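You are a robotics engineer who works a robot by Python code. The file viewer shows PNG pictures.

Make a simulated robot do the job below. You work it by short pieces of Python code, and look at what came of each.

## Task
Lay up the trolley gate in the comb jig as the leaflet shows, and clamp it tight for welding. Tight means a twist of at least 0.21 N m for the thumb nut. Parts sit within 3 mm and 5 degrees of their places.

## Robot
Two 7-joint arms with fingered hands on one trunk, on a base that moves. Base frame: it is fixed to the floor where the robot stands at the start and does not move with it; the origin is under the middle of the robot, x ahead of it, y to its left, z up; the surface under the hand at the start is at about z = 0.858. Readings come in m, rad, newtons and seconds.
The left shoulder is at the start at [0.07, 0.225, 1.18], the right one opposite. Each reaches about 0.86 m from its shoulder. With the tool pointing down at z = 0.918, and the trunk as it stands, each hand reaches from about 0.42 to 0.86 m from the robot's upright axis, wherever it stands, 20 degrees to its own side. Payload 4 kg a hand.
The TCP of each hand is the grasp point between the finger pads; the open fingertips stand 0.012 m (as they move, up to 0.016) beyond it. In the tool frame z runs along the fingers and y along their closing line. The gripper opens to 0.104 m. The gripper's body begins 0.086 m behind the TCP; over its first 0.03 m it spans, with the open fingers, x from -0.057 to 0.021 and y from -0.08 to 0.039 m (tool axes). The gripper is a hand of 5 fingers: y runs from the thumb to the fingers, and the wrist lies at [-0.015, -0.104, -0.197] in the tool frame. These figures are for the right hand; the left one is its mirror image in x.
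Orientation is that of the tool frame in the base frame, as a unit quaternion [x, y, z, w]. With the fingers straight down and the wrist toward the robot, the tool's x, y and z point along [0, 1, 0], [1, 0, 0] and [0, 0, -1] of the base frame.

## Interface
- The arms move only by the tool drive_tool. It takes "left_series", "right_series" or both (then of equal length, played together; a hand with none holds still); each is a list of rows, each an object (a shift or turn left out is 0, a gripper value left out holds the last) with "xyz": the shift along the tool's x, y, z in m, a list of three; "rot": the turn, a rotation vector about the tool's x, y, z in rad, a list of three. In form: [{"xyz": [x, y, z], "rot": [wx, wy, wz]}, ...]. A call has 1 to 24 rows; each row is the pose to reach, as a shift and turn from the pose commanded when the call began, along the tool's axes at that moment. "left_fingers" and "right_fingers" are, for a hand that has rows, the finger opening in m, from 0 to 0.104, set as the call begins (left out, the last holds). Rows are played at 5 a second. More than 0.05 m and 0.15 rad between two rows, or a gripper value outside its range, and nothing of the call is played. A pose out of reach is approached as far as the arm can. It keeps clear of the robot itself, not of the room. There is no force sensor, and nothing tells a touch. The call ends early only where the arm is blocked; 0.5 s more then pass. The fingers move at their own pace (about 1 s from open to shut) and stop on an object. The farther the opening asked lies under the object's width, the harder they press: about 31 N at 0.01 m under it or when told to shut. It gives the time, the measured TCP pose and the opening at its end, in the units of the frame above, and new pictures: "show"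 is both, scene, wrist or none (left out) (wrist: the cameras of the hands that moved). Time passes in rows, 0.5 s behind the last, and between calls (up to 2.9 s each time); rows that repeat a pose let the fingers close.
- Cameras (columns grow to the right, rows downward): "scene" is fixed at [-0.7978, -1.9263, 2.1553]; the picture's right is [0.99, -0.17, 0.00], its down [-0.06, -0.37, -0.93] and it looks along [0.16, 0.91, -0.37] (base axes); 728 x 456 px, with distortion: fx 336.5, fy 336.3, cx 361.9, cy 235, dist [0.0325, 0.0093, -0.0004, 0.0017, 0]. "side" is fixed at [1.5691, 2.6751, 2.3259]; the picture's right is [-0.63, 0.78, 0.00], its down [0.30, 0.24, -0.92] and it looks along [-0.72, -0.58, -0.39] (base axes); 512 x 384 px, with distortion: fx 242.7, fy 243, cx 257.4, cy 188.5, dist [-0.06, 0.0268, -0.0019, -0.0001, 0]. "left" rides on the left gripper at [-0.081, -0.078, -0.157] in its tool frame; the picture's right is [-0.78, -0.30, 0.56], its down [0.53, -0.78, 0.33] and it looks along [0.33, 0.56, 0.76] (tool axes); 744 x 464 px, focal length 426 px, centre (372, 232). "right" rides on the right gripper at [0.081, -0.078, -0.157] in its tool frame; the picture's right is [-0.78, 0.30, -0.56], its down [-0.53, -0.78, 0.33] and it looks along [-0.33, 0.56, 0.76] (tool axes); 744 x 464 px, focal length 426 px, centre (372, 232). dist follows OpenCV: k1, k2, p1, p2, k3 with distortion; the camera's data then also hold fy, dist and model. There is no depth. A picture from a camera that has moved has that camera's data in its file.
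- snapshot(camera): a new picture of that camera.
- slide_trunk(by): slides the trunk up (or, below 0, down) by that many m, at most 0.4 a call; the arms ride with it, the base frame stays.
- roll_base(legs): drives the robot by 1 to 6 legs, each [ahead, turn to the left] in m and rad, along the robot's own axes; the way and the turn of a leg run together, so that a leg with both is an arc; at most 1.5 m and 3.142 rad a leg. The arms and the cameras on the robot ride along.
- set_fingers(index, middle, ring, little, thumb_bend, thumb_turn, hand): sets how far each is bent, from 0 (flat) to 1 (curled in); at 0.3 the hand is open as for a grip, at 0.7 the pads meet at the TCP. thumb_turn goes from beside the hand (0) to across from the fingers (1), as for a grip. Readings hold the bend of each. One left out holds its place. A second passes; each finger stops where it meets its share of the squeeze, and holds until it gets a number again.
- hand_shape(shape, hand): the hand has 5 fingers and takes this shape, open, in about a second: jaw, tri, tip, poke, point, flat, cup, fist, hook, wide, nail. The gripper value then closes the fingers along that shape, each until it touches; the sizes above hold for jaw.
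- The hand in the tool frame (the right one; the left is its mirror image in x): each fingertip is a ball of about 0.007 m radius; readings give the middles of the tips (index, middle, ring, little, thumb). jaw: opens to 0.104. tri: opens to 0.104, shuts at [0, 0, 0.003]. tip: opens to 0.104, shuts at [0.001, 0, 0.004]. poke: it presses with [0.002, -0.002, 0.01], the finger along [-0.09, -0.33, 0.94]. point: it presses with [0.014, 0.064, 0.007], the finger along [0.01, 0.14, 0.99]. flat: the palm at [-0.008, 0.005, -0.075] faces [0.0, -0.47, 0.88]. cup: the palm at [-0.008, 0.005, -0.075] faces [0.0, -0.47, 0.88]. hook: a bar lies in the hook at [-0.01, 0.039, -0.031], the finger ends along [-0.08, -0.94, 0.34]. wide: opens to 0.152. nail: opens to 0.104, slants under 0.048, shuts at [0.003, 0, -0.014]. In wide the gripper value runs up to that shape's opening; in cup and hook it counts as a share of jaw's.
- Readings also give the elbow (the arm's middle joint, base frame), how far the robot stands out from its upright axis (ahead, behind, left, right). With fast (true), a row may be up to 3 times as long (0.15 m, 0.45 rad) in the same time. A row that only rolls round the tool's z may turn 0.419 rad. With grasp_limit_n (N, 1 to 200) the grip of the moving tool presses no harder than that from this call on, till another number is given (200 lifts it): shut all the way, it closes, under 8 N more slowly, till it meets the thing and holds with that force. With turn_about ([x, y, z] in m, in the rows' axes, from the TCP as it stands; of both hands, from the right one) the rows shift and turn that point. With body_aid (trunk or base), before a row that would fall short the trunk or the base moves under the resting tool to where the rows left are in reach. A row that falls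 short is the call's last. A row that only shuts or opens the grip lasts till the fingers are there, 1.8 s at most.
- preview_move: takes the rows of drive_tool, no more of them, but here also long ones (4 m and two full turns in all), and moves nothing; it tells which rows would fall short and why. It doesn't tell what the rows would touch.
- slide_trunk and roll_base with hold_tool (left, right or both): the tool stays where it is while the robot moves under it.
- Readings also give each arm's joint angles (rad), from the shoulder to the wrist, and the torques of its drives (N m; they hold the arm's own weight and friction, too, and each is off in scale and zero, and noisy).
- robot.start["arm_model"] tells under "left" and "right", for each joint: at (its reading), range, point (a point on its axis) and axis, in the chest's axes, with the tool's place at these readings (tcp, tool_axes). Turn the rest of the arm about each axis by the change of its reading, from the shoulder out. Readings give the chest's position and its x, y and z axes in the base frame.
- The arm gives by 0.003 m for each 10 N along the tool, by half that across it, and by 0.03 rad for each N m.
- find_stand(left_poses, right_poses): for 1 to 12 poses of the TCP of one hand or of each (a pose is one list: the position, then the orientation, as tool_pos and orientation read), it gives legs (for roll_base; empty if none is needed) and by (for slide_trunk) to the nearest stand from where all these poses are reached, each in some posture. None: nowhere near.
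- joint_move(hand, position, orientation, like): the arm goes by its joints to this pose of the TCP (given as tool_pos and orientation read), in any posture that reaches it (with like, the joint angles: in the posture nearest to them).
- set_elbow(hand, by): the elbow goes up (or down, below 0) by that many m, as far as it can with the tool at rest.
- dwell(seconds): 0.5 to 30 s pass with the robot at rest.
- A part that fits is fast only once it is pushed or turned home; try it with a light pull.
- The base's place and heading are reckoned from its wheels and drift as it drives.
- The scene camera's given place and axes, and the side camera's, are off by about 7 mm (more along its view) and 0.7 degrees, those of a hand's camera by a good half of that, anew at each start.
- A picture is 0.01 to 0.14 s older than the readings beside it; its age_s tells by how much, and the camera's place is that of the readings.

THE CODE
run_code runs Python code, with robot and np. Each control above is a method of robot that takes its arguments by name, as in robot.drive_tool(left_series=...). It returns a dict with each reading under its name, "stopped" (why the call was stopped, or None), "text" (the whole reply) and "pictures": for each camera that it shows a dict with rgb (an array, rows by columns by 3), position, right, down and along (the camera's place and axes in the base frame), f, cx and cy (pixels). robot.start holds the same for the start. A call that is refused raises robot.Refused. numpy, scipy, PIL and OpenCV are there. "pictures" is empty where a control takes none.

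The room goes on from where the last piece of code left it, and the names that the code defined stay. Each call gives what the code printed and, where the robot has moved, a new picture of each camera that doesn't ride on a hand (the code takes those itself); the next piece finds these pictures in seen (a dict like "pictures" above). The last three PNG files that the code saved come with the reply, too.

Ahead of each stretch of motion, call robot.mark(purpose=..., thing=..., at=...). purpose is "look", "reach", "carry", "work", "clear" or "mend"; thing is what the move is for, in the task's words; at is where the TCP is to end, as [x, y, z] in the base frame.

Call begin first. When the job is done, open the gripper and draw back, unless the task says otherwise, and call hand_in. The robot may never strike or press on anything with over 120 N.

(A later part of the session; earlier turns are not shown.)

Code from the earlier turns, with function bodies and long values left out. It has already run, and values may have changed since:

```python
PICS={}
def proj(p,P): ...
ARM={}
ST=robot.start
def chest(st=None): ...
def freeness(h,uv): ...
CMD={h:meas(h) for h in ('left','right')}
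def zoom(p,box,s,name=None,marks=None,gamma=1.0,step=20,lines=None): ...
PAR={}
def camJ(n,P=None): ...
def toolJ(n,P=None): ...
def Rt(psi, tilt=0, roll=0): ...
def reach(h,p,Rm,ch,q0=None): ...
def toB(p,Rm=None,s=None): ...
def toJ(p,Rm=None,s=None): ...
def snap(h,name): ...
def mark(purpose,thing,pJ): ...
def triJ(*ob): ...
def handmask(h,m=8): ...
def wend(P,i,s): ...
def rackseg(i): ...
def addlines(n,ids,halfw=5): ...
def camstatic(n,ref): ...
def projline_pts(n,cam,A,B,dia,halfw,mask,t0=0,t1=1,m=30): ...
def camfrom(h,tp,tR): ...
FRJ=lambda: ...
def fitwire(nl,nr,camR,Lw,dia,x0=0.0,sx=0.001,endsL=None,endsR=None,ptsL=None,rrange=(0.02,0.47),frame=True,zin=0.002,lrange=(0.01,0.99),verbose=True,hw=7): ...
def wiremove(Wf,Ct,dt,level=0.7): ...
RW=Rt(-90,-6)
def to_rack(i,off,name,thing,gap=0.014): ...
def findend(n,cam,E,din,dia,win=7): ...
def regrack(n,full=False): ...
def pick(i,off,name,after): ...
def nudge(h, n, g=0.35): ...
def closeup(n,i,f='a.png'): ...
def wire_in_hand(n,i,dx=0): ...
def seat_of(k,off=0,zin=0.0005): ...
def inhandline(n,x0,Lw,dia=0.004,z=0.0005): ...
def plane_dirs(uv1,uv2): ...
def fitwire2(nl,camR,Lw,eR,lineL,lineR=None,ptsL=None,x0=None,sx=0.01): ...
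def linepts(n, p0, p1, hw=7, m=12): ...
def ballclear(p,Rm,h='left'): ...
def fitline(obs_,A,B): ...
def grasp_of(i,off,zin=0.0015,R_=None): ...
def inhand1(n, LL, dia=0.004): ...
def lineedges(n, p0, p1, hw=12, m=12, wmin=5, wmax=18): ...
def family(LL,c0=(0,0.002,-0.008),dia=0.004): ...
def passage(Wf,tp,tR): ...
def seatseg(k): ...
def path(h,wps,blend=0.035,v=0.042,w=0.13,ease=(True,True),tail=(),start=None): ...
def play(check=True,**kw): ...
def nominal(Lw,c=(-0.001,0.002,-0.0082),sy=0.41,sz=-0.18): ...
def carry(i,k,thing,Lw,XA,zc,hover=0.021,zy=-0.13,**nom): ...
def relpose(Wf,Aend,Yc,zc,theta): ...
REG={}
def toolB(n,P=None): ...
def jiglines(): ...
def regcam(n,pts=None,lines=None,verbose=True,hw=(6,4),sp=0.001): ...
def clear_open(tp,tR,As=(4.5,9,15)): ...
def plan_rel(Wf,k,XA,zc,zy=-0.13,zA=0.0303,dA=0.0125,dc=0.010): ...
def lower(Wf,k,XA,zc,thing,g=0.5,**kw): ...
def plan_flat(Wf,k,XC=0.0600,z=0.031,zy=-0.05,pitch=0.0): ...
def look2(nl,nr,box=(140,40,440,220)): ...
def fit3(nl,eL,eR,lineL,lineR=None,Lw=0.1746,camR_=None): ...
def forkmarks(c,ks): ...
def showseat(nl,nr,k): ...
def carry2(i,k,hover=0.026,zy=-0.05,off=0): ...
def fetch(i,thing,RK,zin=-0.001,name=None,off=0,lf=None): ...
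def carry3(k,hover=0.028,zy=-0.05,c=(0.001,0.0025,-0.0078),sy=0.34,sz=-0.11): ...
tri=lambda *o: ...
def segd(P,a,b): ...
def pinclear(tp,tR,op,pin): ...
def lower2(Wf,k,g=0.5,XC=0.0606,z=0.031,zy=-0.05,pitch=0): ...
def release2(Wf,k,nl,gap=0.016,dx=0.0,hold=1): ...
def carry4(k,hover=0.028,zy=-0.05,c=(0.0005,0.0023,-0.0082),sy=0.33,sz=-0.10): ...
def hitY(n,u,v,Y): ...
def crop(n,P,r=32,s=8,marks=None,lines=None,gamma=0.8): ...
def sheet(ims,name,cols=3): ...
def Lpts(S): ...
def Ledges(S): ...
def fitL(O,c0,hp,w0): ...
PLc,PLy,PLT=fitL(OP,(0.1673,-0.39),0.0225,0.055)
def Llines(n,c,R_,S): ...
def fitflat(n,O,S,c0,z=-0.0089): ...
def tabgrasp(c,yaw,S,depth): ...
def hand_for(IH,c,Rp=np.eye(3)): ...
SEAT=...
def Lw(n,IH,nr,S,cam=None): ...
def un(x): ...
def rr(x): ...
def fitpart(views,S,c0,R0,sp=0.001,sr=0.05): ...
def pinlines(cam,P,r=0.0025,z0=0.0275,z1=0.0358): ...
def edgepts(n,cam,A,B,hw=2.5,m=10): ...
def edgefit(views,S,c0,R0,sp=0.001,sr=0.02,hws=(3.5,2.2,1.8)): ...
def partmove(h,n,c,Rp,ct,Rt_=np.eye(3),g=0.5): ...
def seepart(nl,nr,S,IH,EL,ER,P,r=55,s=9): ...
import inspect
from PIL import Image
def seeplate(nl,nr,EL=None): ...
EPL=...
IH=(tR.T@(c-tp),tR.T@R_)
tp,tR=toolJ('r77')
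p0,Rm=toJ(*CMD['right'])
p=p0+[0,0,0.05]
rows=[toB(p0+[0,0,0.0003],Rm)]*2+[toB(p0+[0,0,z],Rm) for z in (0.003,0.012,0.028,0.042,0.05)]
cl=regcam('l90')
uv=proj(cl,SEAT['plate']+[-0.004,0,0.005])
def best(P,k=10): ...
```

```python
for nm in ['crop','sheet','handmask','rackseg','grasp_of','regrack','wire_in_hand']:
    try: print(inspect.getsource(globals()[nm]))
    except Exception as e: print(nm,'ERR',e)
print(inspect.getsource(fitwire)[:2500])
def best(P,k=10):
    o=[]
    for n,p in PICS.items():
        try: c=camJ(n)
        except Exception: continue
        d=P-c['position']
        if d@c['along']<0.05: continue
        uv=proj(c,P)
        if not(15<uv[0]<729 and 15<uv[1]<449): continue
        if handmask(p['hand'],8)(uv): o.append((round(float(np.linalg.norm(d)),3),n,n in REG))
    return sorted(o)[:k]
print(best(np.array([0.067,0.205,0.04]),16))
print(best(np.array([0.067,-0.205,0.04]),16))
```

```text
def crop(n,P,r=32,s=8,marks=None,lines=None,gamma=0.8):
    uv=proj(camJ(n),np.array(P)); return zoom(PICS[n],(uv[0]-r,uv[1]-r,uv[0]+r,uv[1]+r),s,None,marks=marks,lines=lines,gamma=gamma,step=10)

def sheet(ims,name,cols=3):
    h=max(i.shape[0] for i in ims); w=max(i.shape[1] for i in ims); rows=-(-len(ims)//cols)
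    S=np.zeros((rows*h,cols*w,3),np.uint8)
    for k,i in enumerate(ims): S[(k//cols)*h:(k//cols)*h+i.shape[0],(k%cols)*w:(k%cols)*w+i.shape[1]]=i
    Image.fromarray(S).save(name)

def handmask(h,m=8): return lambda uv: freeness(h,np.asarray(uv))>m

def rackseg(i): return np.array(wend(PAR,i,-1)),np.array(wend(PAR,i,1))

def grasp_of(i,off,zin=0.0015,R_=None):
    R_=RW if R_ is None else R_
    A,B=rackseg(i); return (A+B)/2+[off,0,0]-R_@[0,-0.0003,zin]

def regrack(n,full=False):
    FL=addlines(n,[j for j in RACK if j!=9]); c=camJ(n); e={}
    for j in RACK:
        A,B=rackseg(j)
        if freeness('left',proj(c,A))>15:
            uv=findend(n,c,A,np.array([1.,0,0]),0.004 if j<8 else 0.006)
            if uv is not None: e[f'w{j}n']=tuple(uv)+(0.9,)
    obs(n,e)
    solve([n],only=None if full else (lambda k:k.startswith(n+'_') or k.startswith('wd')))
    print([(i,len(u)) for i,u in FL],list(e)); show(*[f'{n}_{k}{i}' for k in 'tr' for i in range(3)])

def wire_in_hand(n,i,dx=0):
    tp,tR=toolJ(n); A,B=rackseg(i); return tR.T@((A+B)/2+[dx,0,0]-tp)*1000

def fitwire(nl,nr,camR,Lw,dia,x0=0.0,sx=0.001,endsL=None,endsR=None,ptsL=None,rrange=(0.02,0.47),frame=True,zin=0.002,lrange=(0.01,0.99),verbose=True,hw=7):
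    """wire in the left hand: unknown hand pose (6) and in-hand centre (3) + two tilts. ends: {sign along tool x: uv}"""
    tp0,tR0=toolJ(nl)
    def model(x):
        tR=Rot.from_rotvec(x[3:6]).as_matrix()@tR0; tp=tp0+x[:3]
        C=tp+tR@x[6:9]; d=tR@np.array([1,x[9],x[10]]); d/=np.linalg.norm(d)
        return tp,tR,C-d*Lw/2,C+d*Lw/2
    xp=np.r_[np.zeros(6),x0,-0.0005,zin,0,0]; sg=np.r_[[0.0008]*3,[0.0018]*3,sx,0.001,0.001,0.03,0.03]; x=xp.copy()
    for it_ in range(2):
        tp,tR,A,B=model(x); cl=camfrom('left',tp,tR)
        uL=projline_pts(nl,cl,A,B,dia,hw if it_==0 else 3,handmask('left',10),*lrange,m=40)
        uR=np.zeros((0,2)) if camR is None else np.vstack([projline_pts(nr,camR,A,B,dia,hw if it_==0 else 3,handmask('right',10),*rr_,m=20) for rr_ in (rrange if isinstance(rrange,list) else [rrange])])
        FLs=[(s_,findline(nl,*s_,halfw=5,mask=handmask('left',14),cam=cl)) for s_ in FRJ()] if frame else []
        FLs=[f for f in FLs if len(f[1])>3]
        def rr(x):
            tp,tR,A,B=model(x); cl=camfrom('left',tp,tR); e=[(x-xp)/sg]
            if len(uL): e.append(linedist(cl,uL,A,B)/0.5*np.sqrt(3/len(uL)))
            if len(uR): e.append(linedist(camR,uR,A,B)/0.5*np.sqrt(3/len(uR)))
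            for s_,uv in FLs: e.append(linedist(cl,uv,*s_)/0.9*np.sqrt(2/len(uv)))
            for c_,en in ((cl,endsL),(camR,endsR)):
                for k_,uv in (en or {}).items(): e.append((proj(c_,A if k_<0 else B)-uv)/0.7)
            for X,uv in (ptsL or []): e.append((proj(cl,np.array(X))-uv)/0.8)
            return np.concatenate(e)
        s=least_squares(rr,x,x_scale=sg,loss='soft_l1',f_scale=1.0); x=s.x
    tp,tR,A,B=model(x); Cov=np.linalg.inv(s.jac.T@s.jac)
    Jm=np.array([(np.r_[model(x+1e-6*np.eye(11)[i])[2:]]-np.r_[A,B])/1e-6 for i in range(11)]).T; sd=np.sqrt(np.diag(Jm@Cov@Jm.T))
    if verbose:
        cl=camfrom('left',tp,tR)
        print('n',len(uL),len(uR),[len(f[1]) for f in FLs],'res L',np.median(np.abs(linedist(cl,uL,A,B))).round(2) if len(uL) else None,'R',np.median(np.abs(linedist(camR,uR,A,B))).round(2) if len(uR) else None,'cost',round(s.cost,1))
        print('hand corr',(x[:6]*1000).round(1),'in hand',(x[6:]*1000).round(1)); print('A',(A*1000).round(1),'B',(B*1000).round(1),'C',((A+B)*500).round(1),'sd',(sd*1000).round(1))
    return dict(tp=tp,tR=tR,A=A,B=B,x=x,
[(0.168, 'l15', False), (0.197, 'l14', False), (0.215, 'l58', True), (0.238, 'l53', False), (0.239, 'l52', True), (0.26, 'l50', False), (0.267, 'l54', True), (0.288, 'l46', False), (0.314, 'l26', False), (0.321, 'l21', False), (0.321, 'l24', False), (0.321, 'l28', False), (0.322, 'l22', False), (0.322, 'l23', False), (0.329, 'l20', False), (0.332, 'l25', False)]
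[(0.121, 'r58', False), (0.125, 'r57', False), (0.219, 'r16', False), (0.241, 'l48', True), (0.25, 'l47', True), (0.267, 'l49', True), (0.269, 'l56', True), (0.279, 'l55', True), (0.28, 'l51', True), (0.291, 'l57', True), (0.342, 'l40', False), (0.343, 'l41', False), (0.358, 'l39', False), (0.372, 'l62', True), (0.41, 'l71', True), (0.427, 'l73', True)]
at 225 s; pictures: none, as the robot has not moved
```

```python
def boxl(n,sg):
    c=camJ(n); return [proj(c,np.array([[0.067,sg*0.17,0.0345],[0.067,sg*0.2103,0.0345]]))]
sheet([crop(n,[0.067,0.205,0.036],r=40 if n in('l15','l14') else 32,s=6.4 if n in('l15','l14') else 8,lines=boxl(n,1)) for n in ['l15','l14','l58','l52','l54','l26']],'a.png')
sheet([crop(n,[0.067,-0.205,0.036],r=51.2 if n in('r58','r57') else 32,s=5 if n in('r58','r57') else 8,lines=boxl(n,-1)) for n in ['r58','r57','r16','l48','l47','l84']],'b.png')
```

```text
at 225 s; pictures: a.png, b.png
```

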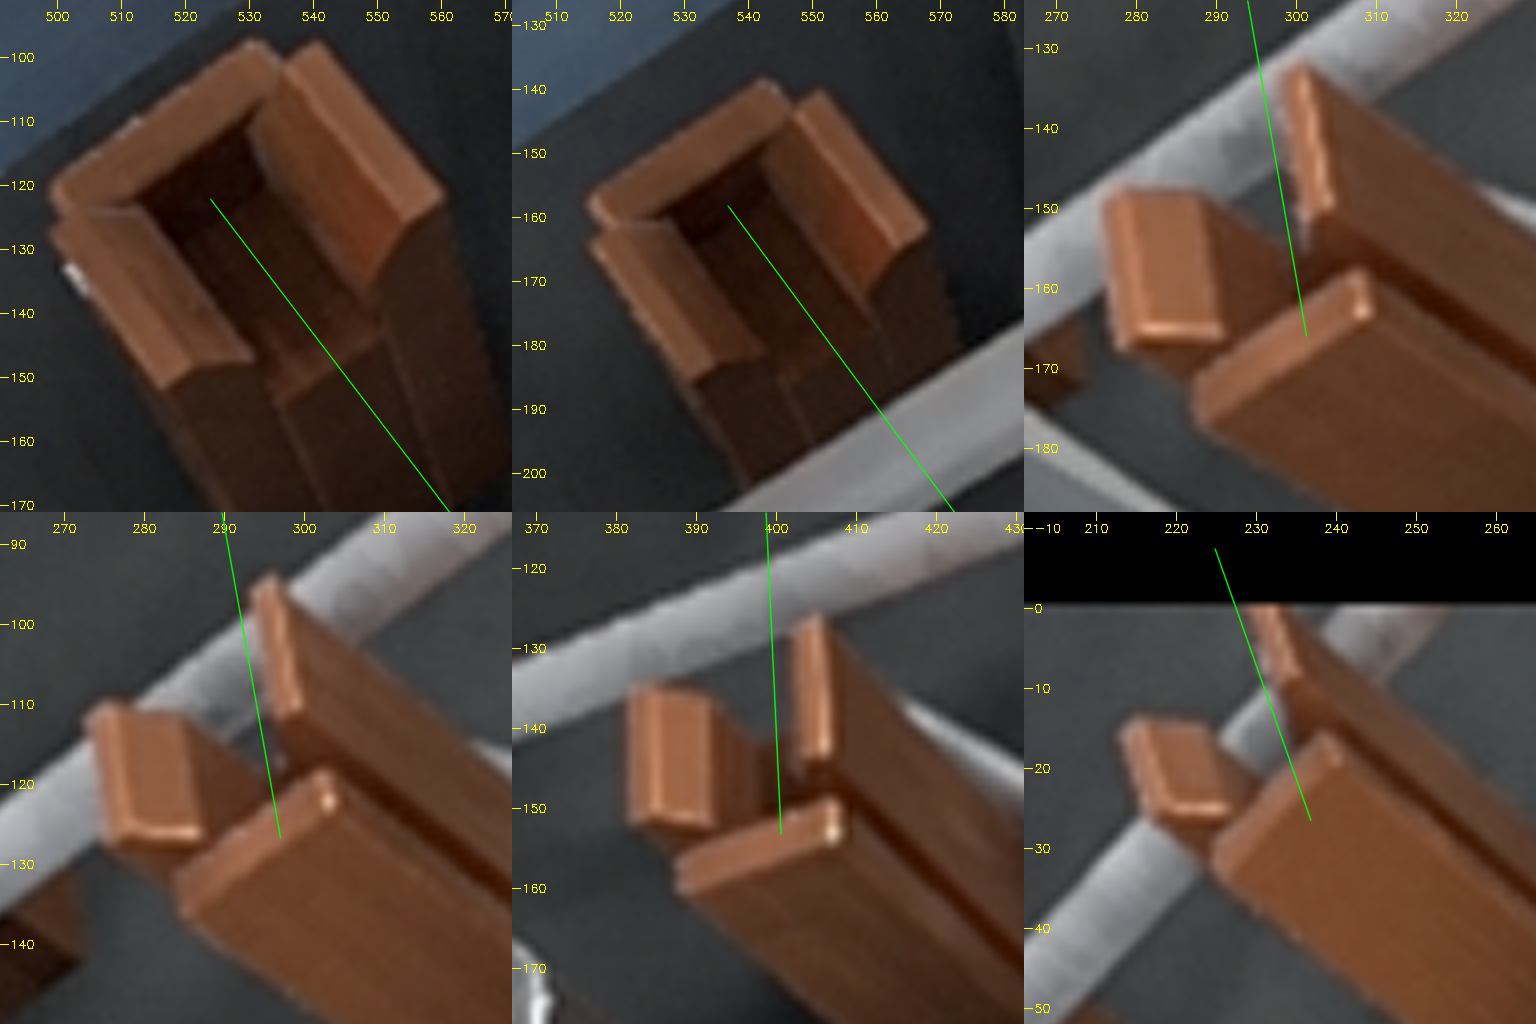

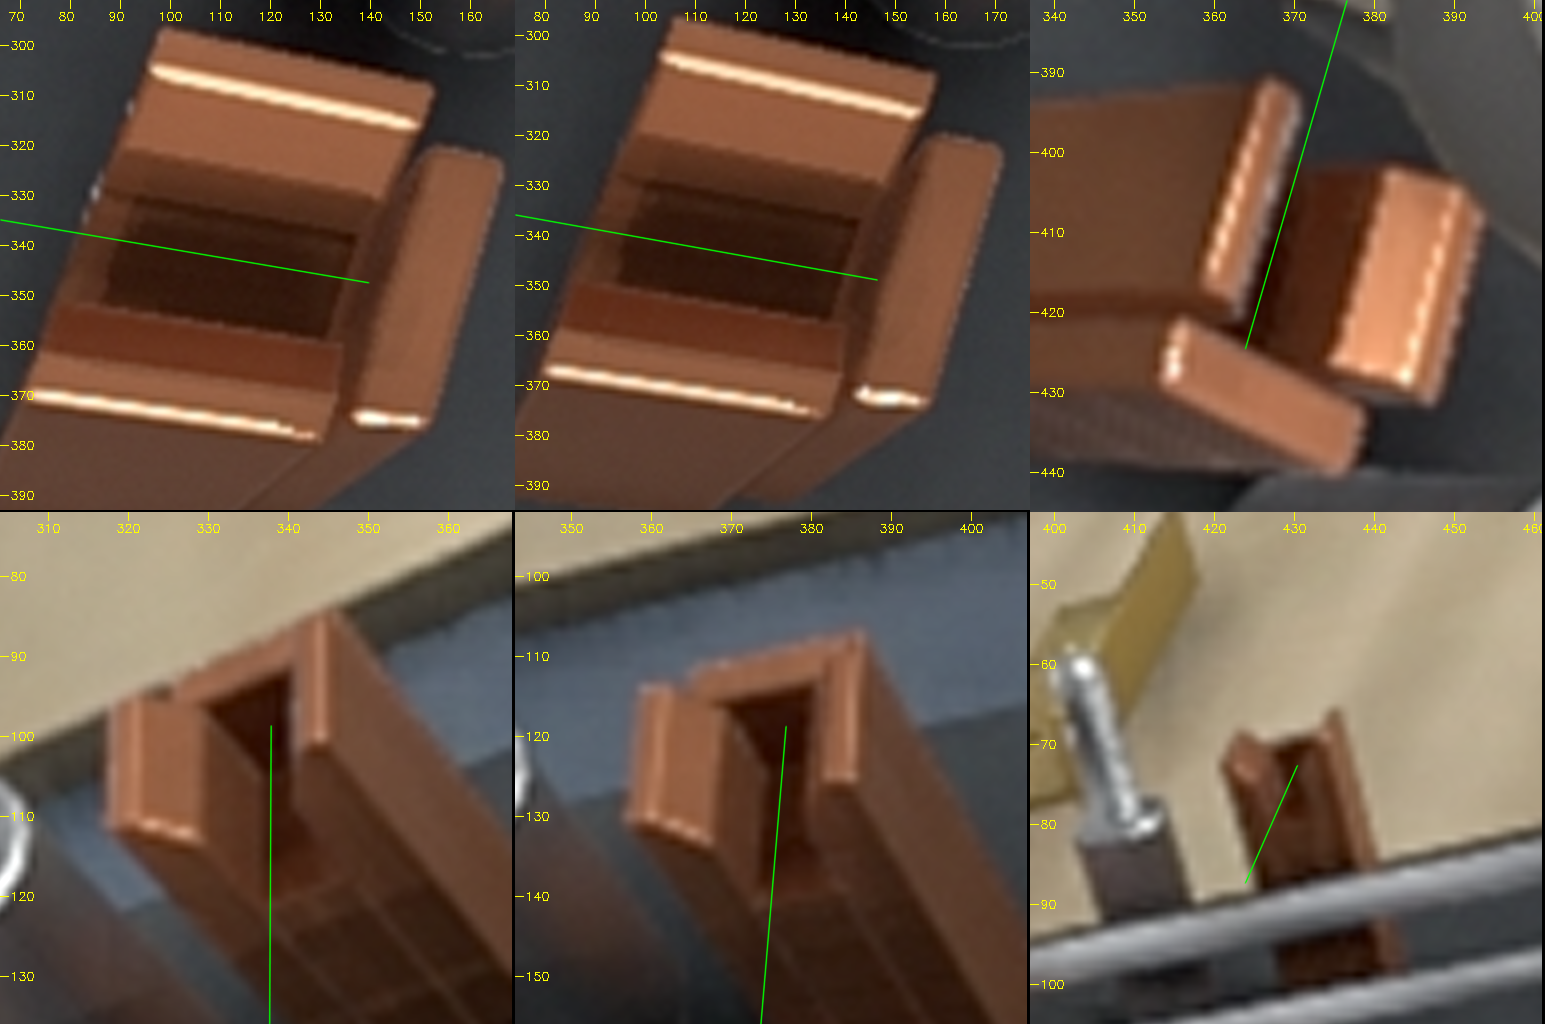

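```python
for n in ('r58','r57'): regcam(n)
print('R far wall inner end',triJ(('r58',(98,296.5)),('l48',(317.5,111.5)),('r16',(393,406))))
print('R far wall outer end',triJ(('r58',(152.7,308)),('l48',(318,95.5)),('r16',(387.5,431.5))))
print('R far chamfer foot inner',triJ(('r58',(90,320.5)),('l48',(329,113.5)),('r16',(381.5,402))))
print('R near wall outer end',triJ(('r58',(129.5,379.5)),('l48',(345.5,85)),('r16',(359,417.5))))
print('R stop inner far',triJ(('r58',(152,320.5)),('r16',(379,432))))
print('R stop outer far',triJ(('r58',(166.5,323)),('r16',(376.5,440.5))))
print('R stop inner near',triJ(('r58',(137,374.5)),('r16',(355.7,421))))
print('R stop outer near',triJ(('r58',(152,377)),('r16',(353.5,429))))
print('R floor',triJ(('l48',(338,121.5)),('r58',(87,330.5))))
print('L far wall inner end',triJ(('l15',(560.5,121.5)),('l58',(276,148)),('l14',(568,161))))
print('L far wall outer end',triJ(('l15',(541,97.5)),('l58',(277.5,167.5)),('l14',(551,140))))
print('L near wall inner end',triJ(('l15',(516,152)),('l58',(302,132)),('l14',(531.5,186))))
print('L near wall outer end',triJ(('l15',(499,127)),('l58',(305,150.5)),('l14',(515,164.5))))
print('L stop outer far',triJ(('l15',(531,97.3)),('l58',(287.5,176.5)),('l14',(542.5,138.5))))
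print('L stop outer near',triJ(('l15',(499,119.5)),('l58',(309.3,163.5)),('l14',(515,157.5))))
print('L stop inner near',triJ(('l15',(502,124)),('l58',(308.5,157.5)),('l14',(518,161.5))))
print('L stop inner far',triJ(('l15',(535,101.5)),('l58',(287,171)),('l14',(546,142.5))))
print('L floor',triJ(('l15',(551,143.5)),('l14',(559.5,176.5))),triJ(('l15',(534,155)),('l14',(545.5,186))))
print(rackseg(9),RW,PAR['jz'])
```

```text
r58 corr [0. 0. 0. 0. 0. 0.] lines [] pts []
r57 corr [ 0.  -0.5 -0.   0.  -0.   0.1] lines [(5, 0.0)] pts []
R far wall inner end [  75.1 -198.    42.1    0.6]
R far wall outer end [  75.3 -210.    42.2    0.5]
R far chamfer foot inner [  70.5 -198.    38.1    0.4]
R near wall outer end [  58.4 -209.8   41.3    0.8]
R stop inner far [  73.4 -211.    38.5    0.3]
R stop outer far [  73.8 -214.7   37.7    0.4]
R stop inner near [  60.  -211.2   38.     0.1]
R stop outer near [  60.  -214.7   38.1    0.2]
R floor [  69.6 -198.    30.3    0.2]
L far wall inner end [ 75.1 198.3  42.5   0.6]
L far wall outer end [ 75.3 210.4  42.4   0.2]
L near wall inner end [ 58.3 198.4  41.4   0.3]
L near wall outer end [ 58.3 210.6  41.7   0.4]
L stop outer far [ 73.4 215.   38.3   0.2]
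L stop outer near [ 60.  215.2  37.7   0.5]
L stop inner near [ 59.8 212.4  38.5   0.6]
L stop inner far [ 73.3 212.2  38.8   0.5]
L floor [ 70.6 199.8  27.6   0.1] [ 63.4 199.   29.3   0.1]
(array([-0.1477,  0.543 ,  0.0167]), array([0.2736, 0.5432, 0.0167])) [[ 1.      0.     -0.    ]
 [ 0.     -0.9945  0.1045]
 [ 0.     -0.1045 -0.9945]] 0.8664809985444268
at 225 s; pictures: none, as the robot has not moved
```

```python
for n in ['l62','l63','l64','l65','l66','l67','l68','l69','l70','l71','l72','l73','l74']:
    s=PICS[n]['st']; print(n,s['t'],s['left_finger_gap'],(np.array(s['left_fingertips'])[[0,1,4]]*1000).round(1).tolist(),toJ(*PICS[n]['cmd'])[0].round(3))
ims=[zoom(PICS[n],(290,210,470,400),4,None,gamma=0.8,step=10) for n in ('l68','l70','l72','l90')]
sheet(ims,'a.png',2)
```

```text
l62 157.3 0.0145 [[-8.7, 15.3, 3.6], [8.6, 14.0, 5.0], [0.1, -14.8, 2.7]] [0.06  0.044 0.068]
l63 161.3 0.0133 [[-3.5, 13.4, -14.0], [8.8, -4.6, -47.1], [-3.2, -15.3, -15.8]] [-0.044  0.299  0.012]
l64 162.9 0.0133 [[-3.5, 13.4, -14.0], [8.8, -4.6, -47.1], [-2.1, -13.7, -15.0]] [-0.043  0.297 -0.025]
l65 164.2 0.0022 [[-3.8, 5.4, -15.0], [7.8, -3.8, -51.6], [-3.0, -10.2, -16.0]] [-0.043  0.297 -0.025]
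l66 165.6 0.0001 [[-4.2, 4.7, -14.0], [8.3, -3.2, -53.4], [-3.0, -10.2, -16.0]] [-0.065  0.318 -0.016]
l67 167.4 0.0 [[-4.9, 4.9, -14.0], [8.3, -3.2, -53.4], [-3.3, -9.2, -14.6]] [-0.112  0.318 -0.021]
l68 170.1 0.0138 [[-3.7, 14.0, -14.1], [8.9, -3.3, -47.3], [-2.6, -14.4, -14.3]] [-0.053  0.273 -0.016]
l69 171.4 0.0013 [[-5.0, 4.9, -14.1], [8.4, -4.0, -48.4], [-3.3, -10.2, -15.9]] [-0.053  0.273 -0.016]
l70 172.7 0.0001 [[-4.9, 4.4, -12.8], [9.2, -3.3, -57.1], [-3.3, -9.0, -15.0]] [-0.056  0.277  0.008]
l71 176.4 0.0001 [[-4.9, 4.4, -12.8], [9.2, -3.3, -57.1], [-3.3, -9.0, -15.0]] [0.061 0.087 0.05 ]
l72 178.2 0.0001 [[-4.8, 4.8, -12.4], [9.2, -3.3, -57.1], [-3.3, -9.0, -15.0]] [0.061 0.088 0.022]
l73 180.4 0.0146 [[-3.2, 14.5, -13.5], [9.5, -4.0, -46.9], [-3.0, -15.5, -15.2]] [0.061 0.09  0.082]
l74 183.5 0.0146 [[-2.8, 15.1, -12.8], [9.5, -4.0, -46.9], [-3.0, -15.5, -15.2]] [0.   0.2  0.09]
at 225 s; pictures: a.png
```

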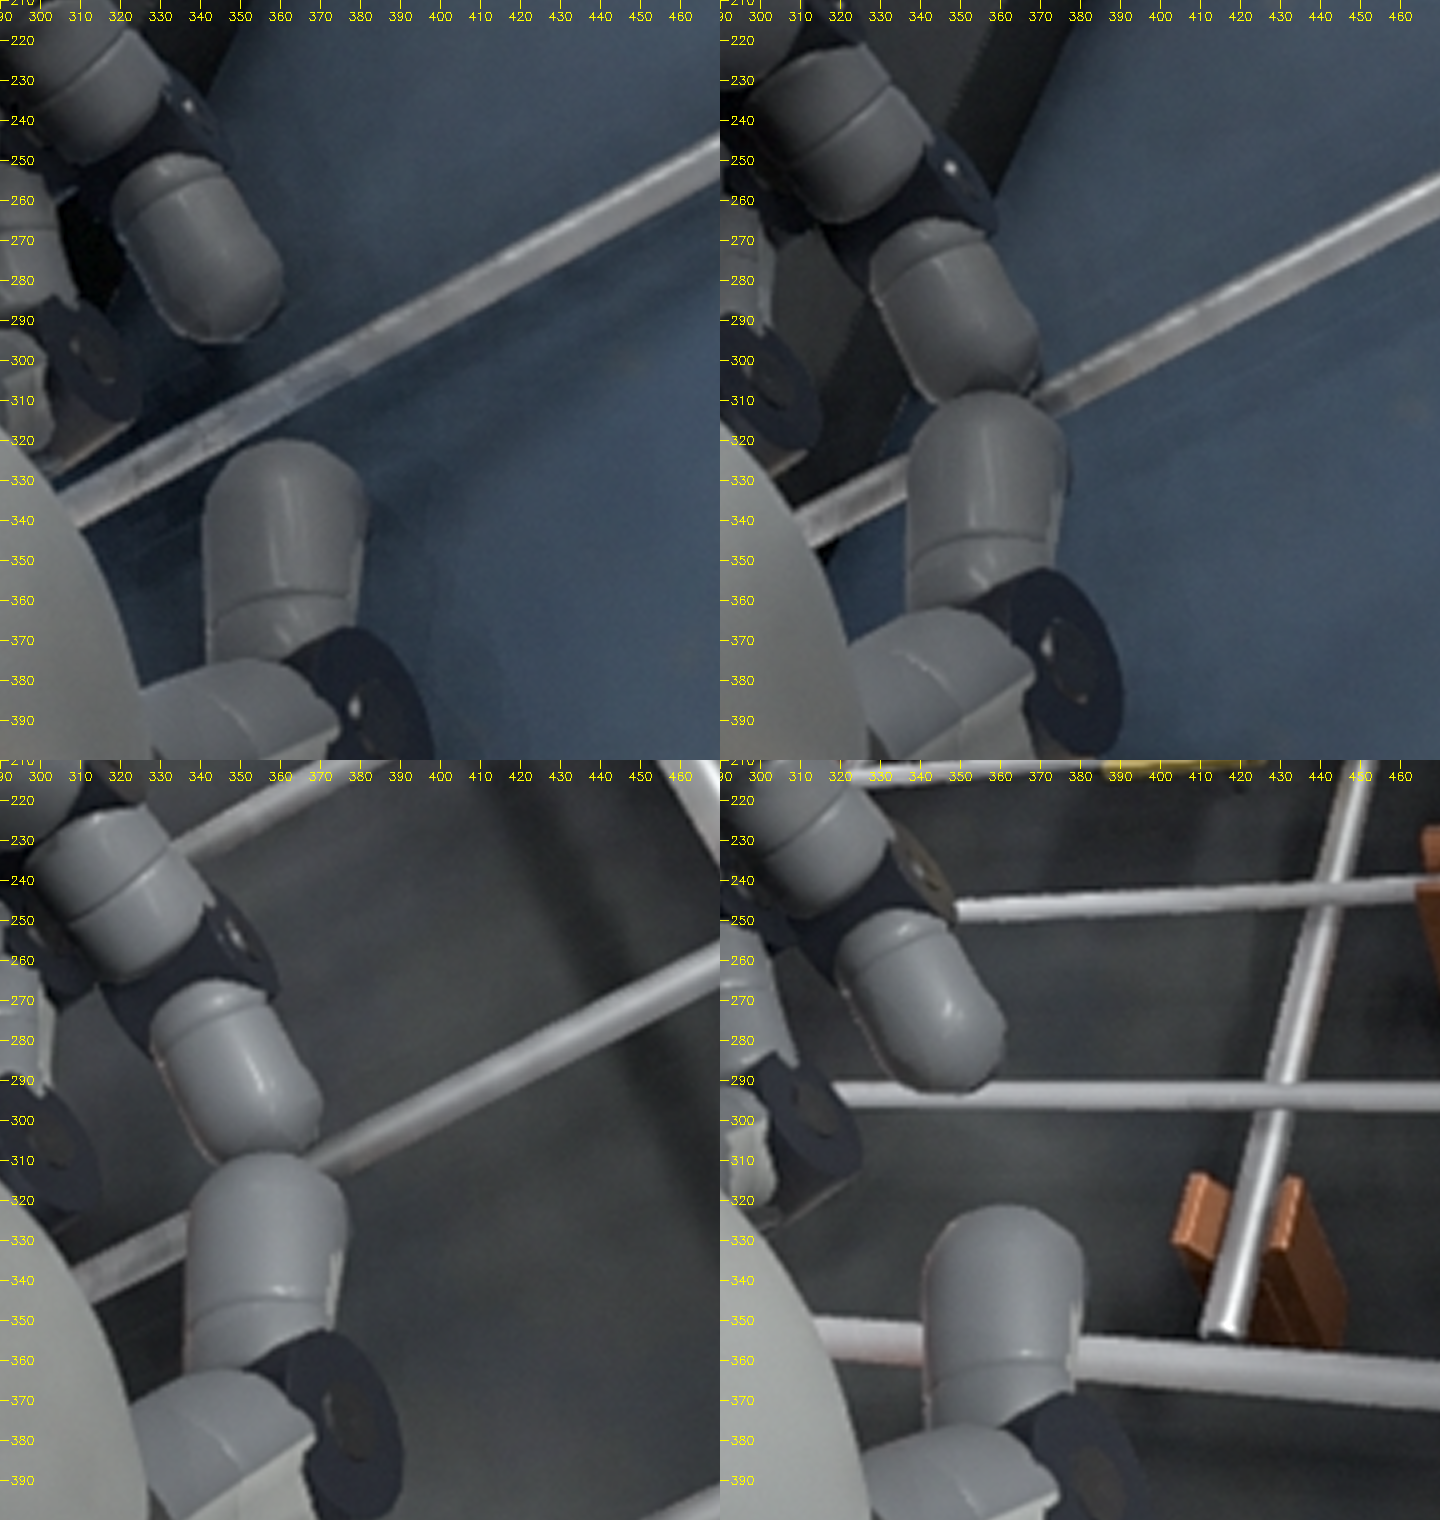

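```python
ims=[]
for nl,nr in (('l71','r53'),('l72','r54'),('l73','r55'),('l74','r56')):
    tp,tR=toolJ(nl); P=tp+tR@[0,0,-0.012]; print(nr,PICS[nr]['st']['t'],np.linalg.norm(camJ(nr)['position']-P),tR.T@(camJ(nr)['position']-P))
    ims.append(crop(nr,P,r=30,s=11,gamma=0.7))
sheet(ims,'a.png',2)
uv=proj(camJ('l90'),toolJ('r78')[0]); 
print(robot.start.keys())
```

```text
r53 176.4 0.5506950849671975 [-0.1914  0.486  -0.1744]
r54 178.2 0.56389741996323 [-0.2     0.4857 -0.2052]
r55 180.4 0.5422071245960071 [-0.1862  0.4881 -0.1452]
r56 183.5 0.49201662420303854 [-0.2101  0.4177  0.1533]
dict_keys(['stopped', 'text', 't', 'left_tool_pos', 'left_orientation', 'left_finger_gap', 'left_shape', 'left_bend', 'left_fingertips', 'left_joint angles', 'left_joint torques', 'left_elbow', 'right_tool_pos', 'right_orientation', 'right_finger_gap', 'right_shape', 'right_bend', 'right_fingertips', 'right_joint angles', 'right_joint torques', 'right_elbow', 'trunk travel left (down, up)', 'robot x, y, heading', 'stands out', 'chest position', 'chest axes', 'pictures', 'arm_model'])
at 225 s; pictures: a.png
```

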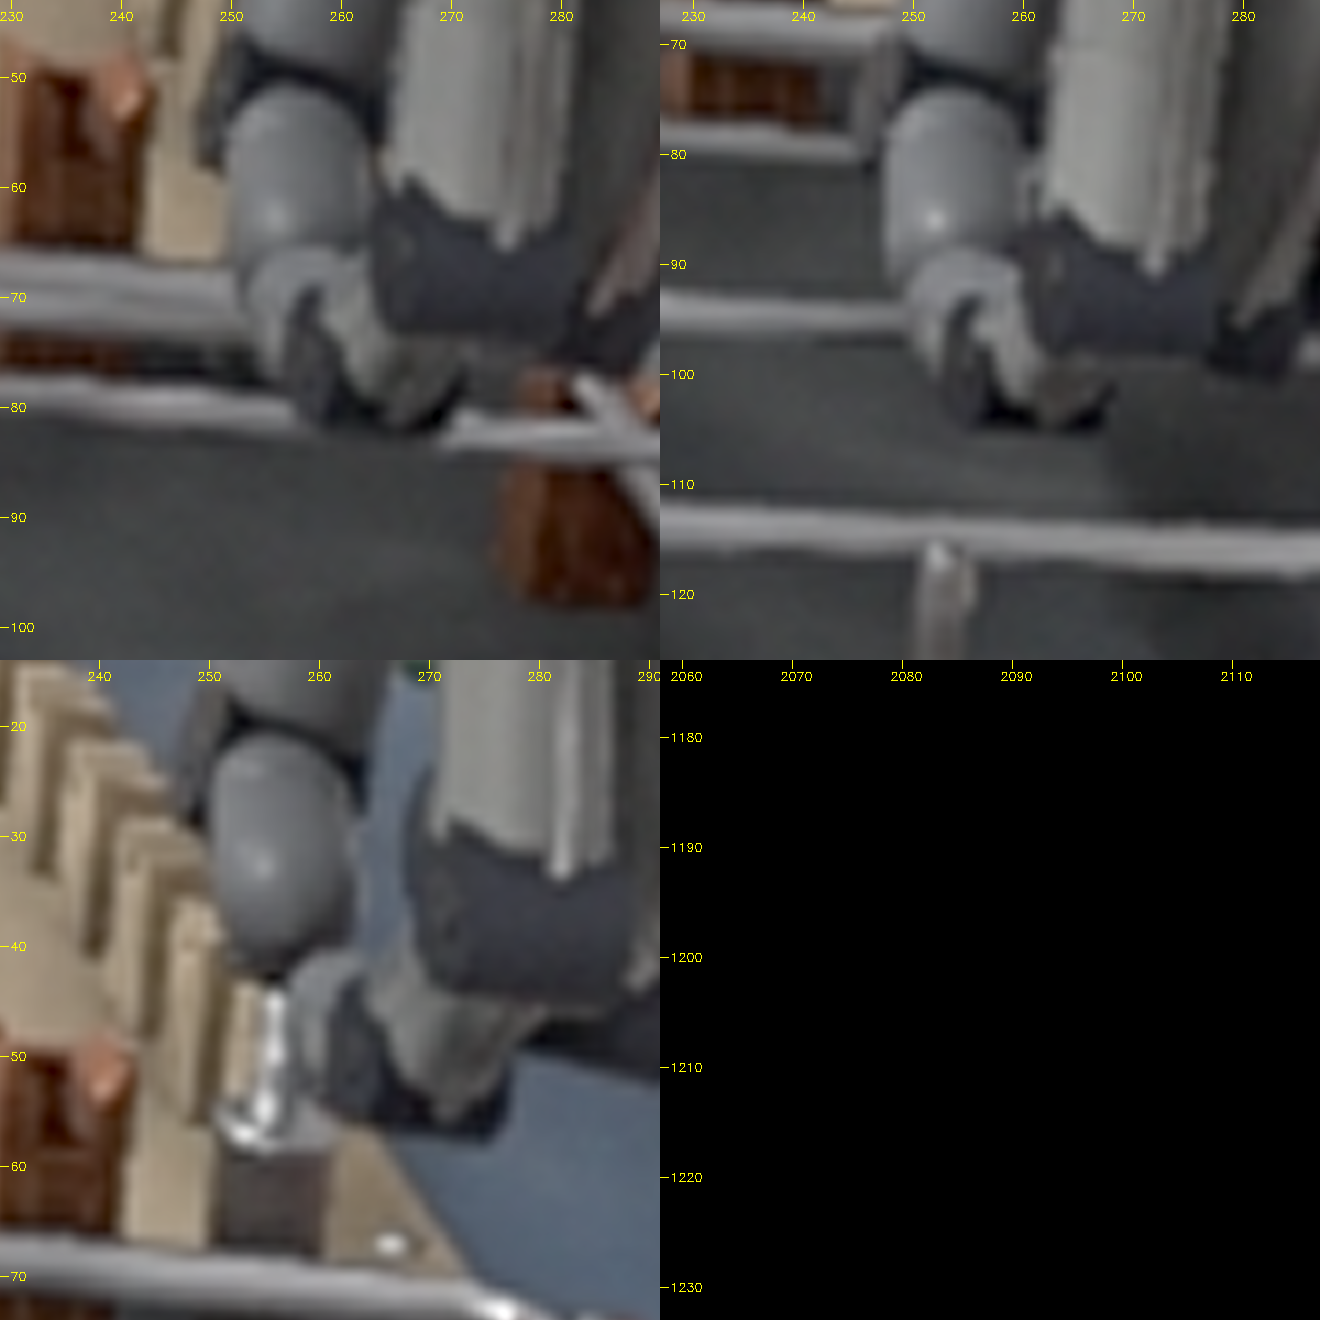

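```python
print(camJ('l89')['position'],camJ('l89')['along'])
Image.fromarray(PICS['l89']['rgb']).resize((1488,928),Image.LANCZOS).save('a.png')
KP={'forkR':[0.0668,-0.211,0.04],'forkL':[0.0668,0.211,0.04],'s1R':[0.0027,-0.2152,0.0575],'s2R':[0.0987,-0.2152,0.0575],'s1L':[0.0027,0.2152,0.0575],'s2L':[0.0987,0.2152,0.0575],'mid':[0.0668,0,0.045],'b1R':[0.211,-0.21,0.014],'b2R':[0.262,-0.21,0.014],'b1C':[0.211,0,0.014]}
import itertools
res=[]
ch=chest()
for psi,tilt,roll in itertools.product((20,35,50,65),(10,25,40),(0,20,35)):
    Rm=Rt(psi,tilt,roll)
    for x,y,z in itertools.product((-0.08,-0.03,0.02,0.07),(-0.38,-0.33,-0.28),(0.07,0.10)):
        p=np.array([x,y,z]); c=camfrom('right',p,Rm); f=[]
        for k,P in KP.items():
            if k.startswith('b'): continue
            uv=proj(c,np.array(P)); ok=(np.array(P)-c['position'])@c['along']>0.05 and 15<uv[0]<729 and 15<uv[1]<449
            f.append(min(freeness('right',uv),uv[0],uv[1],464-uv[1]) if ok else -1)
        if min(f)>22: res.append((round(float(np.linalg.norm(c['position']-KP['forkR'])),3),psi,tilt,roll,x,y,z,int(min(f)),c['position'].round(3).tolist()))
res.sort(); print(len(res))
for r_ in res[:40]:
    m,q=reach('right',*toB(np.array(r_[4:7]),Rt(*r_[1:4])),ch,np.array(ST['right_joint angles'])); print(r_,round(m,2))
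```

```text
[-0.0838  0.2978  0.226 ] [ 0.4354 -0.6779 -0.5924]
40
(0.262, 65, 40, 0, 0.07, -0.28, 0.1, 25, [-0.072, -0.389, 0.172]) 0.71
(0.289, 35, 25, 35, 0.07, -0.33, 0.07, 23, [-0.034, -0.431, 0.198]) 0.37
(0.29, 50, 40, 20, 0.07, -0.33, 0.07, 54, [-0.058, -0.446, 0.156]) 0.22
(0.291, 35, 40, 35, 0.07, -0.33, 0.07, 29, [-0.057, -0.447, 0.157]) 0.13
(0.299, 50, 25, 35, 0.07, -0.33, 0.07, 40, [-0.005, -0.454, 0.198]) -1.03
(0.304, 35, 40, 35, 0.07, -0.33, 0.1, 29, [-0.057, -0.447, 0.187]) 0.37
(0.304, 50, 40, 20, 0.07, -0.33, 0.1, 51, [-0.058, -0.446, 0.186]) 0.41
(0.306, 35, 25, 35, 0.07, -0.33, 0.1, 30, [-0.034, -0.431, 0.228]) 0.53
(0.31, 35, 25, 35, 0.02, -0.33, 0.07, 36, [-0.084, -0.431, 0.198]) 0.41
(0.332, 50, 40, 20, 0.07, -0.38, 0.07, 58, [-0.058, -0.496, 0.156]) -1.02
(0.333, 35, 40, 35, 0.07, -0.38, 0.07, 24, [-0.057, -0.497, 0.157]) -1.02
(0.34, 50, 25, 35, 0.07, -0.38, 0.07, 62, [-0.005, -0.504, 0.198]) -1.05
(0.344, 35, 25, 35, 0.07, -0.38, 0.1, 25, [-0.034, -0.481, 0.228]) 0.16
(0.344, 35, 40, 35, 0.07, -0.38, 0.1, 25, [-0.057, -0.497, 0.187]) -1.01
(0.344, 50, 40, 20, 0.07, -0.38, 0.1, 77, [-0.058, -0.496, 0.186]) -1.01
(0.347, 35, 25, 35, 0.02, -0.38, 0.07, 61, [-0.084, -0.481, 0.198]) 0.41
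(0.347, 50, 40, 35, 0.07, -0.38, 0.07, 53, [-0.023, -0.526, 0.157]) -1.07
(0.347, 65, 40, 20, 0.07, -0.38, 0.07, 44, [-0.024, -0.525, 0.156]) -1.06
(0.348, 65, 25, 35, 0.07, -0.38, 0.07, 33, [0.03, -0.519, 0.198]) -1.07
(0.353, 65, 25, 20, 0.07, -0.38, 0.1, 29, [-0.012, -0.499, 0.228]) -1.03
(0.354, 35, 40, 35, 0.02, -0.38, 0.07, 56, [-0.107, -0.497, 0.157]) 0.21
(0.354, 50, 25, 35, 0.02, -0.38, 0.07, 38, [-0.055, -0.504, 0.198]) -1.01
(0.354, 50, 40, 20, 0.02, -0.38, 0.07, 47, [-0.108, -0.496, 0.156]) 0.3
(0.355, 50, 25, 35, 0.07, -0.38, 0.1, 57, [-0.005, -0.504, 0.228]) -1.04
(0.358, 65, 40, 20, 0.07, -0.38, 0.1, 37, [-0.024, -0.525, 0.186]) -1.05
(0.359, 50, 40, 35, 0.07, -0.38, 0.1, 42, [-0.023, -0.526, 0.187]) -1.06
(0.361, 65, 40, 0, 0.02, -0.38, 0.1, 37, [-0.122, -0.489, 0.172]) 0.64
(0.362, 35, 25, 35, 0.02, -0.38, 0.1, 63, [-0.084, -0.481, 0.228]) 0.41
(0.365, 35, 40, 35, 0.02, -0.38, 0.1, 45, [-0.107, -0.497, 0.187]) 0.42
(0.365, 50, 40, 20, 0.02, -0.38, 0.1, 39, [-0.108, -0.496, 0.186]) 0.47
(0.368, 20, 25, 35, -0.08, -0.33, 0.07, 29, [-0.207, -0.4, 0.198]) 0.95
(0.371, 35, 25, 35, -0.03, -0.38, 0.07, 54, [-0.134, -0.481, 0.198]) 0.4
(0.371, 35, 40, 20, -0.03, -0.38, 0.07, 28, [-0.184, -0.459, 0.156]) 0.93
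(0.381, 35, 40, 35, -0.03, -0.38, 0.07, 23, [-0.157, -0.497, 0.157]) 0.57
(0.382, 20, 25, 35, -0.08, -0.33, 0.1, 22, [-0.207, -0.4, 0.228]) 0.87
(0.382, 35, 40, 20, -0.03, -0.38, 0.1, 24, [-0.184, -0.459, 0.186]) 1.02
(0.385, 35, 25, 35, -0.03, -0.38, 0.1, 34, [-0.134, -0.481, 0.228]) 0.39
(0.401, 35, 25, 35, -0.08, -0.38, 0.07, 38, [-0.184, -0.481, 0.198]) 0.83
(0.407, 35, 40, 20, -0.08, -0.38, 0.07, 36, [-0.234, -0.459, 0.156]) 0.84
(0.416, 35, 40, 20, -0.08, -0.38, 0.1, 28, [-0.234, -0.459, 0.186]) 0.75
at 225 s; pictures: a.png
```

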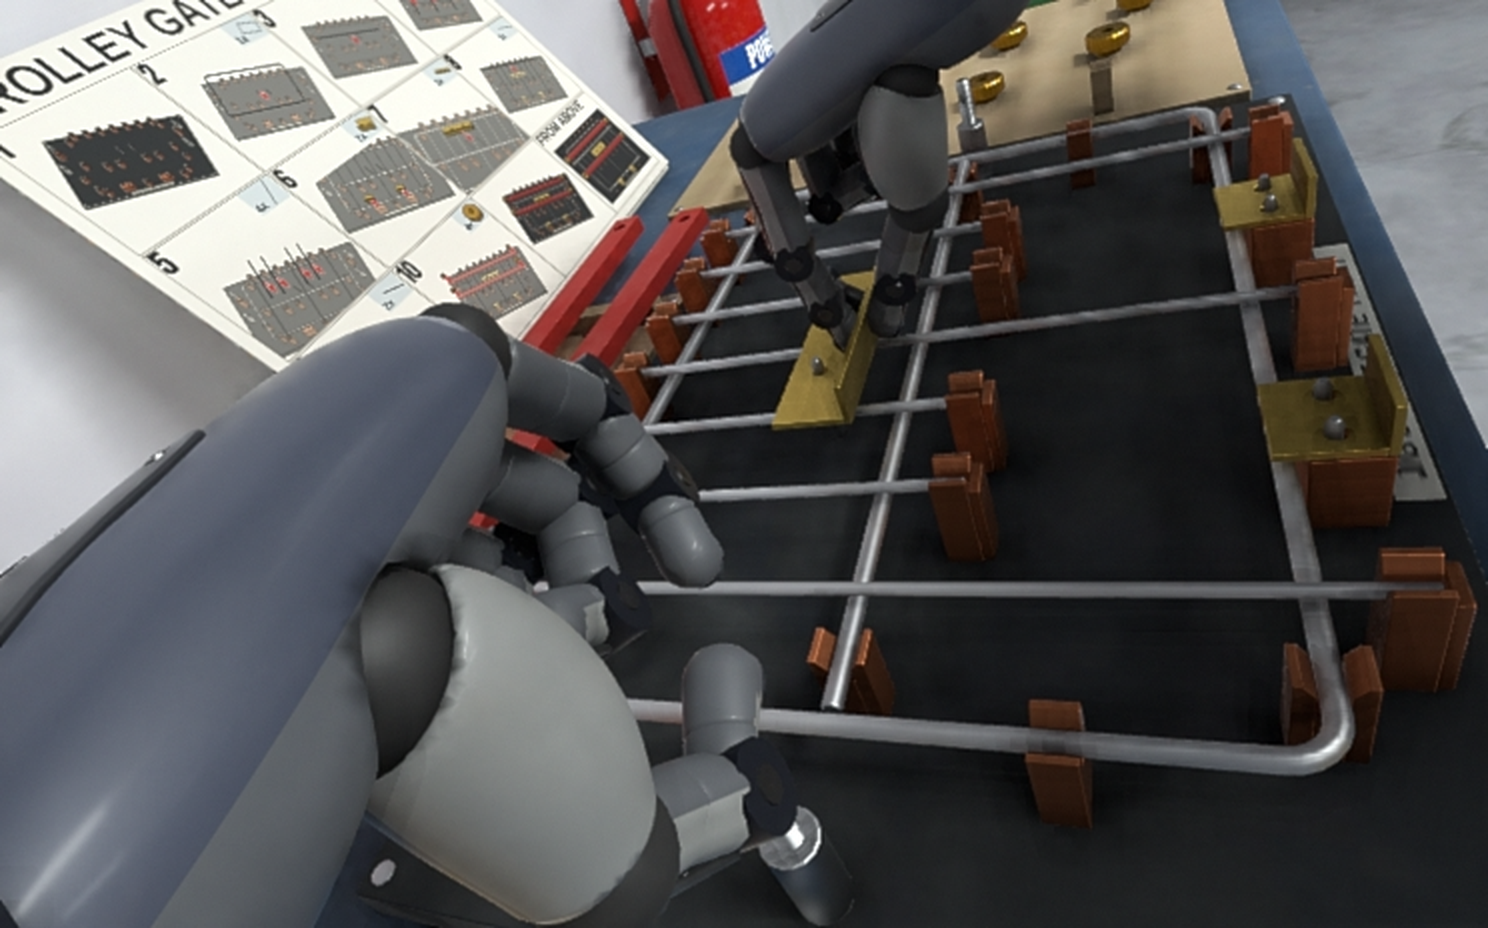

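```python
def desc(Rm):
    y=Rm[:,1]; psi=np.degrees(np.arctan2(y[1],y[0])); tilt=np.degrees(np.arcsin(y[2])); roll=np.degrees(np.arcsin(Rm[2,0])); return np.round([psi,tilt,roll],1)
for n in ['l%d'%i for i in range(19,32)]:
    s=PICS[n]['st']; tp,tR=toolJ(n); print(n,s['t'],s['left_finger_gap'],(np.array(s['left_fingertips'])[[0,1,4]]*1000).round(1).tolist(),tp.round(4),desc(tR),s['left_joint angles'],s['chest position'])
ch=chest(); q=np.array(ST['left_joint angles'])
for t in (5,0,-5,-10,-15,-20):
    m,qq=reach('left',*toB(np.array([0.0668,0,0.044]),Rt(0,t)),ch,np.array(PICS['l28']['st']['left_joint angles'])); 
    m2,q2=reach('left',*toB(np.array([0.063,0.543,0.018]),Rt(90,t)),ch,np.array(PICS['l21']['st']['left_joint angles'])); print(t,round(m,2),qq.round(2),round(m2,2),q2.round(2))
print(ARM['left']['rng'])
ims=[zoom(PICS[n],(0,0,744,464),1,None,step=0) for n in ('l20','l22','l24','l27')]
sheet(ims,'a.png',2)
```

```text
l19 58.6 0.0011 [[-9.4, 7.1, 3.8], [8.9, 7.9, 3.2], [0.0, -9.5, 3.1]] [ 0.0043 -0.0001  0.0285] [0.7 0.1 0.1] [1.169, 0.213, -1.78, 1.595, 0.483, -1.295, 1.649] [0.1485, 0.2251, 1.3122]
l20 63.9 0.0121 [[-9.3, 13.8, 4.4], [8.5, 14.1, 3.6], [0.4, -14.9, 3.1]] [0.0347 0.4131 0.0381] [-90.1  -6.1  -0. ] [1.265, 0.831, -1.728, 0.887, 2.239, -1.197, -1.782] [0.1483, 0.2245, 1.3121]
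l21 65.6 0.0001 [[-8.0, 5.0, 4.1], [9.4, 6.1, 2.7], [0.0, -5.0, 3.2]] [0.0341 0.4146 0.017 ] [-90.1  -6.2  -0. ] [1.22, 0.799, -1.71, 0.824, 2.244, -1.189, -1.824] [0.1471, 0.2257, 1.3126]
l22 66.5 0.0097 [[-7.7, 12.8, 4.3], [8.7, 10.8, 2.8], [0.3, -14.2, 2.3]] [0.0361 0.4155 0.02  ] [-90.   -6.2   0. ] [1.223, 0.796, -1.709, 0.817, 2.243, -1.197, -1.822] [0.1474, 0.2262, 1.3127]
l23 67.7 0.0044 [[-6.5, 9.1, 4.3], [8.7, 10.8, 2.8], [0.4, -9.4, 3.4]] [0.0361 0.4148 0.0199] [-90.1  -6.1  -0. ] [1.223, 0.796, -1.709, 0.817, 2.243, -1.197, -1.822] [0.1473, 0.2259, 1.3127]
l24 68.8 0.001 [[-5.7, 8.2, 3.8], [9.7, 8.4, 3.5], [0.1, -6.7, 1.9]] [0.0361 0.415  0.0197] [-90.1  -6.3  -0.1] [1.223, 0.796, -1.709, 0.817, 2.243, -1.197, -1.822] [0.1474, 0.226, 1.3127]
l25 69.6 0.0 [[-6.1, 7.2, 3.2], [9.9, 5.3, 2.0], [0.1, -2.3, 0.7]] [0.0354 0.4155 0.04  ] [-90.1  -6.1   0.1] [1.258, 0.833, -1.703, 0.881, 2.22, -1.208, -1.778] [0.1471, 0.2259, 1.3127]
l26 71.5 0.013 [[-8.4, 13.8, 3.9], [8.7, 10.6, 3.2], [-0.1, -15.3, 3.1]] [0.0636 0.4158 0.0187] [-89.9  -5.6   0.3] [1.204, 0.649, -1.648, 0.536, 2.246, -1.3, -1.916] [0.1476, 0.226, 1.3125]
l27 73.5 0.0018 [[-6.9, 7.6, 3.1], [8.9, 8.1, 2.0], [-0.8, -6.9, 4.1]] [0.0637 0.4148 0.016 ] [-89.9  -5.7   0.2] [1.199, 0.646, -1.648, 0.534, 2.244, -1.297, -1.915] [0.148, 0.2261, 1.3125]
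l28 74.7 0.0002 [[-6.0, 6.2, 3.5], [8.8, 10.3, 2.9], [0.4, -7.6, 3.3]] [0.0644 0.4145 0.0375] [-89.9  -5.9   0.2] [1.253, 0.689, -1.7, 0.623, 2.265, -1.288, -1.869] [0.1482, 0.2254, 1.3125]
l29 78.9 0.0 [[-5.2, 3.1, 2.4], [9.7, 8.9, 3.4], [-0.4, -5.7, 4.2]] [ 0.0045 -0.1347  0.0686] [-79.2  -5.9  -0.1] [1.388, -0.079, -1.88, 1.084, 1.716, -0.703, -0.318] [0.1481, 0.2242, 1.3128]
l30 78.9 0.0 [[-5.2, 3.1, 2.4], [9.7, 8.9, 3.4], [-0.4, -5.7, 4.2]] [ 0.0045 -0.1347  0.0686] [-79.2  -5.9  -0.1] [1.388, -0.079, -1.88, 1.084, 1.716, -0.703, -0.318] [0.1481, 0.2242, 1.3128]
l31 80.5 0.0 [[-8.8, 4.8, 4.1], [9.2, 4.5, 4.5], [-0.2, -2.8, 2.6]] [ 0.0036 -0.1343  0.0689] [-89.8  -6.   -0.1] [1.276, -0.087, -1.672, 0.99, 1.676, -0.885, -0.625] [0.1484, 0.2239, 1.3124]
5 0.59 [ 1.06  0.19 -1.57  1.44  0.35 -1.25  1.43] -1.08 [ 1.47  0.71 -2.57  1.49  0.68 -1.17 -3.  ]
0 0.58 [ 1.18  0.17 -1.67  1.39  0.55 -1.2   1.45] -1.08 [ 1.48  0.74 -2.57  1.49  0.65 -1.07 -3.  ]
-5 0.54 [ 1.3   0.14 -1.81  1.33  0.77 -1.12  1.46] -1.08 [ 1.48  0.78 -2.57  1.48  0.6  -0.96 -3.  ]
-10 0.49 [ 1.41  0.09 -1.95  1.26  1.01 -1.02  1.43] -1.08 [ 1.48  0.83 -2.57  1.45  0.55 -0.82 -3.  ]
-15 0.44 [ 1.47  0.04 -2.05  1.18  1.24 -0.95  1.34] -1.08 [ 1.47  0.87 -2.57  1.41  0.49 -0.65 -3.  ]
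-20 0.41 [ 1.48  0.01 -2.07  1.08  1.42 -0.96  1.19] -1.08 [ 1.45  0.91 -2.57  1.32  0.42 -0.43 -3.  ]
[[-1.1519  2.9671]
 [-0.4014  2.5656]
 [-2.5656  2.5656]
 [ 0.0349  2.5133]
 [-2.8623  2.8623]
 [-2.0071  2.0071]
 [-3.002   3.002 ]]
at 225 s; pictures: a.png
```

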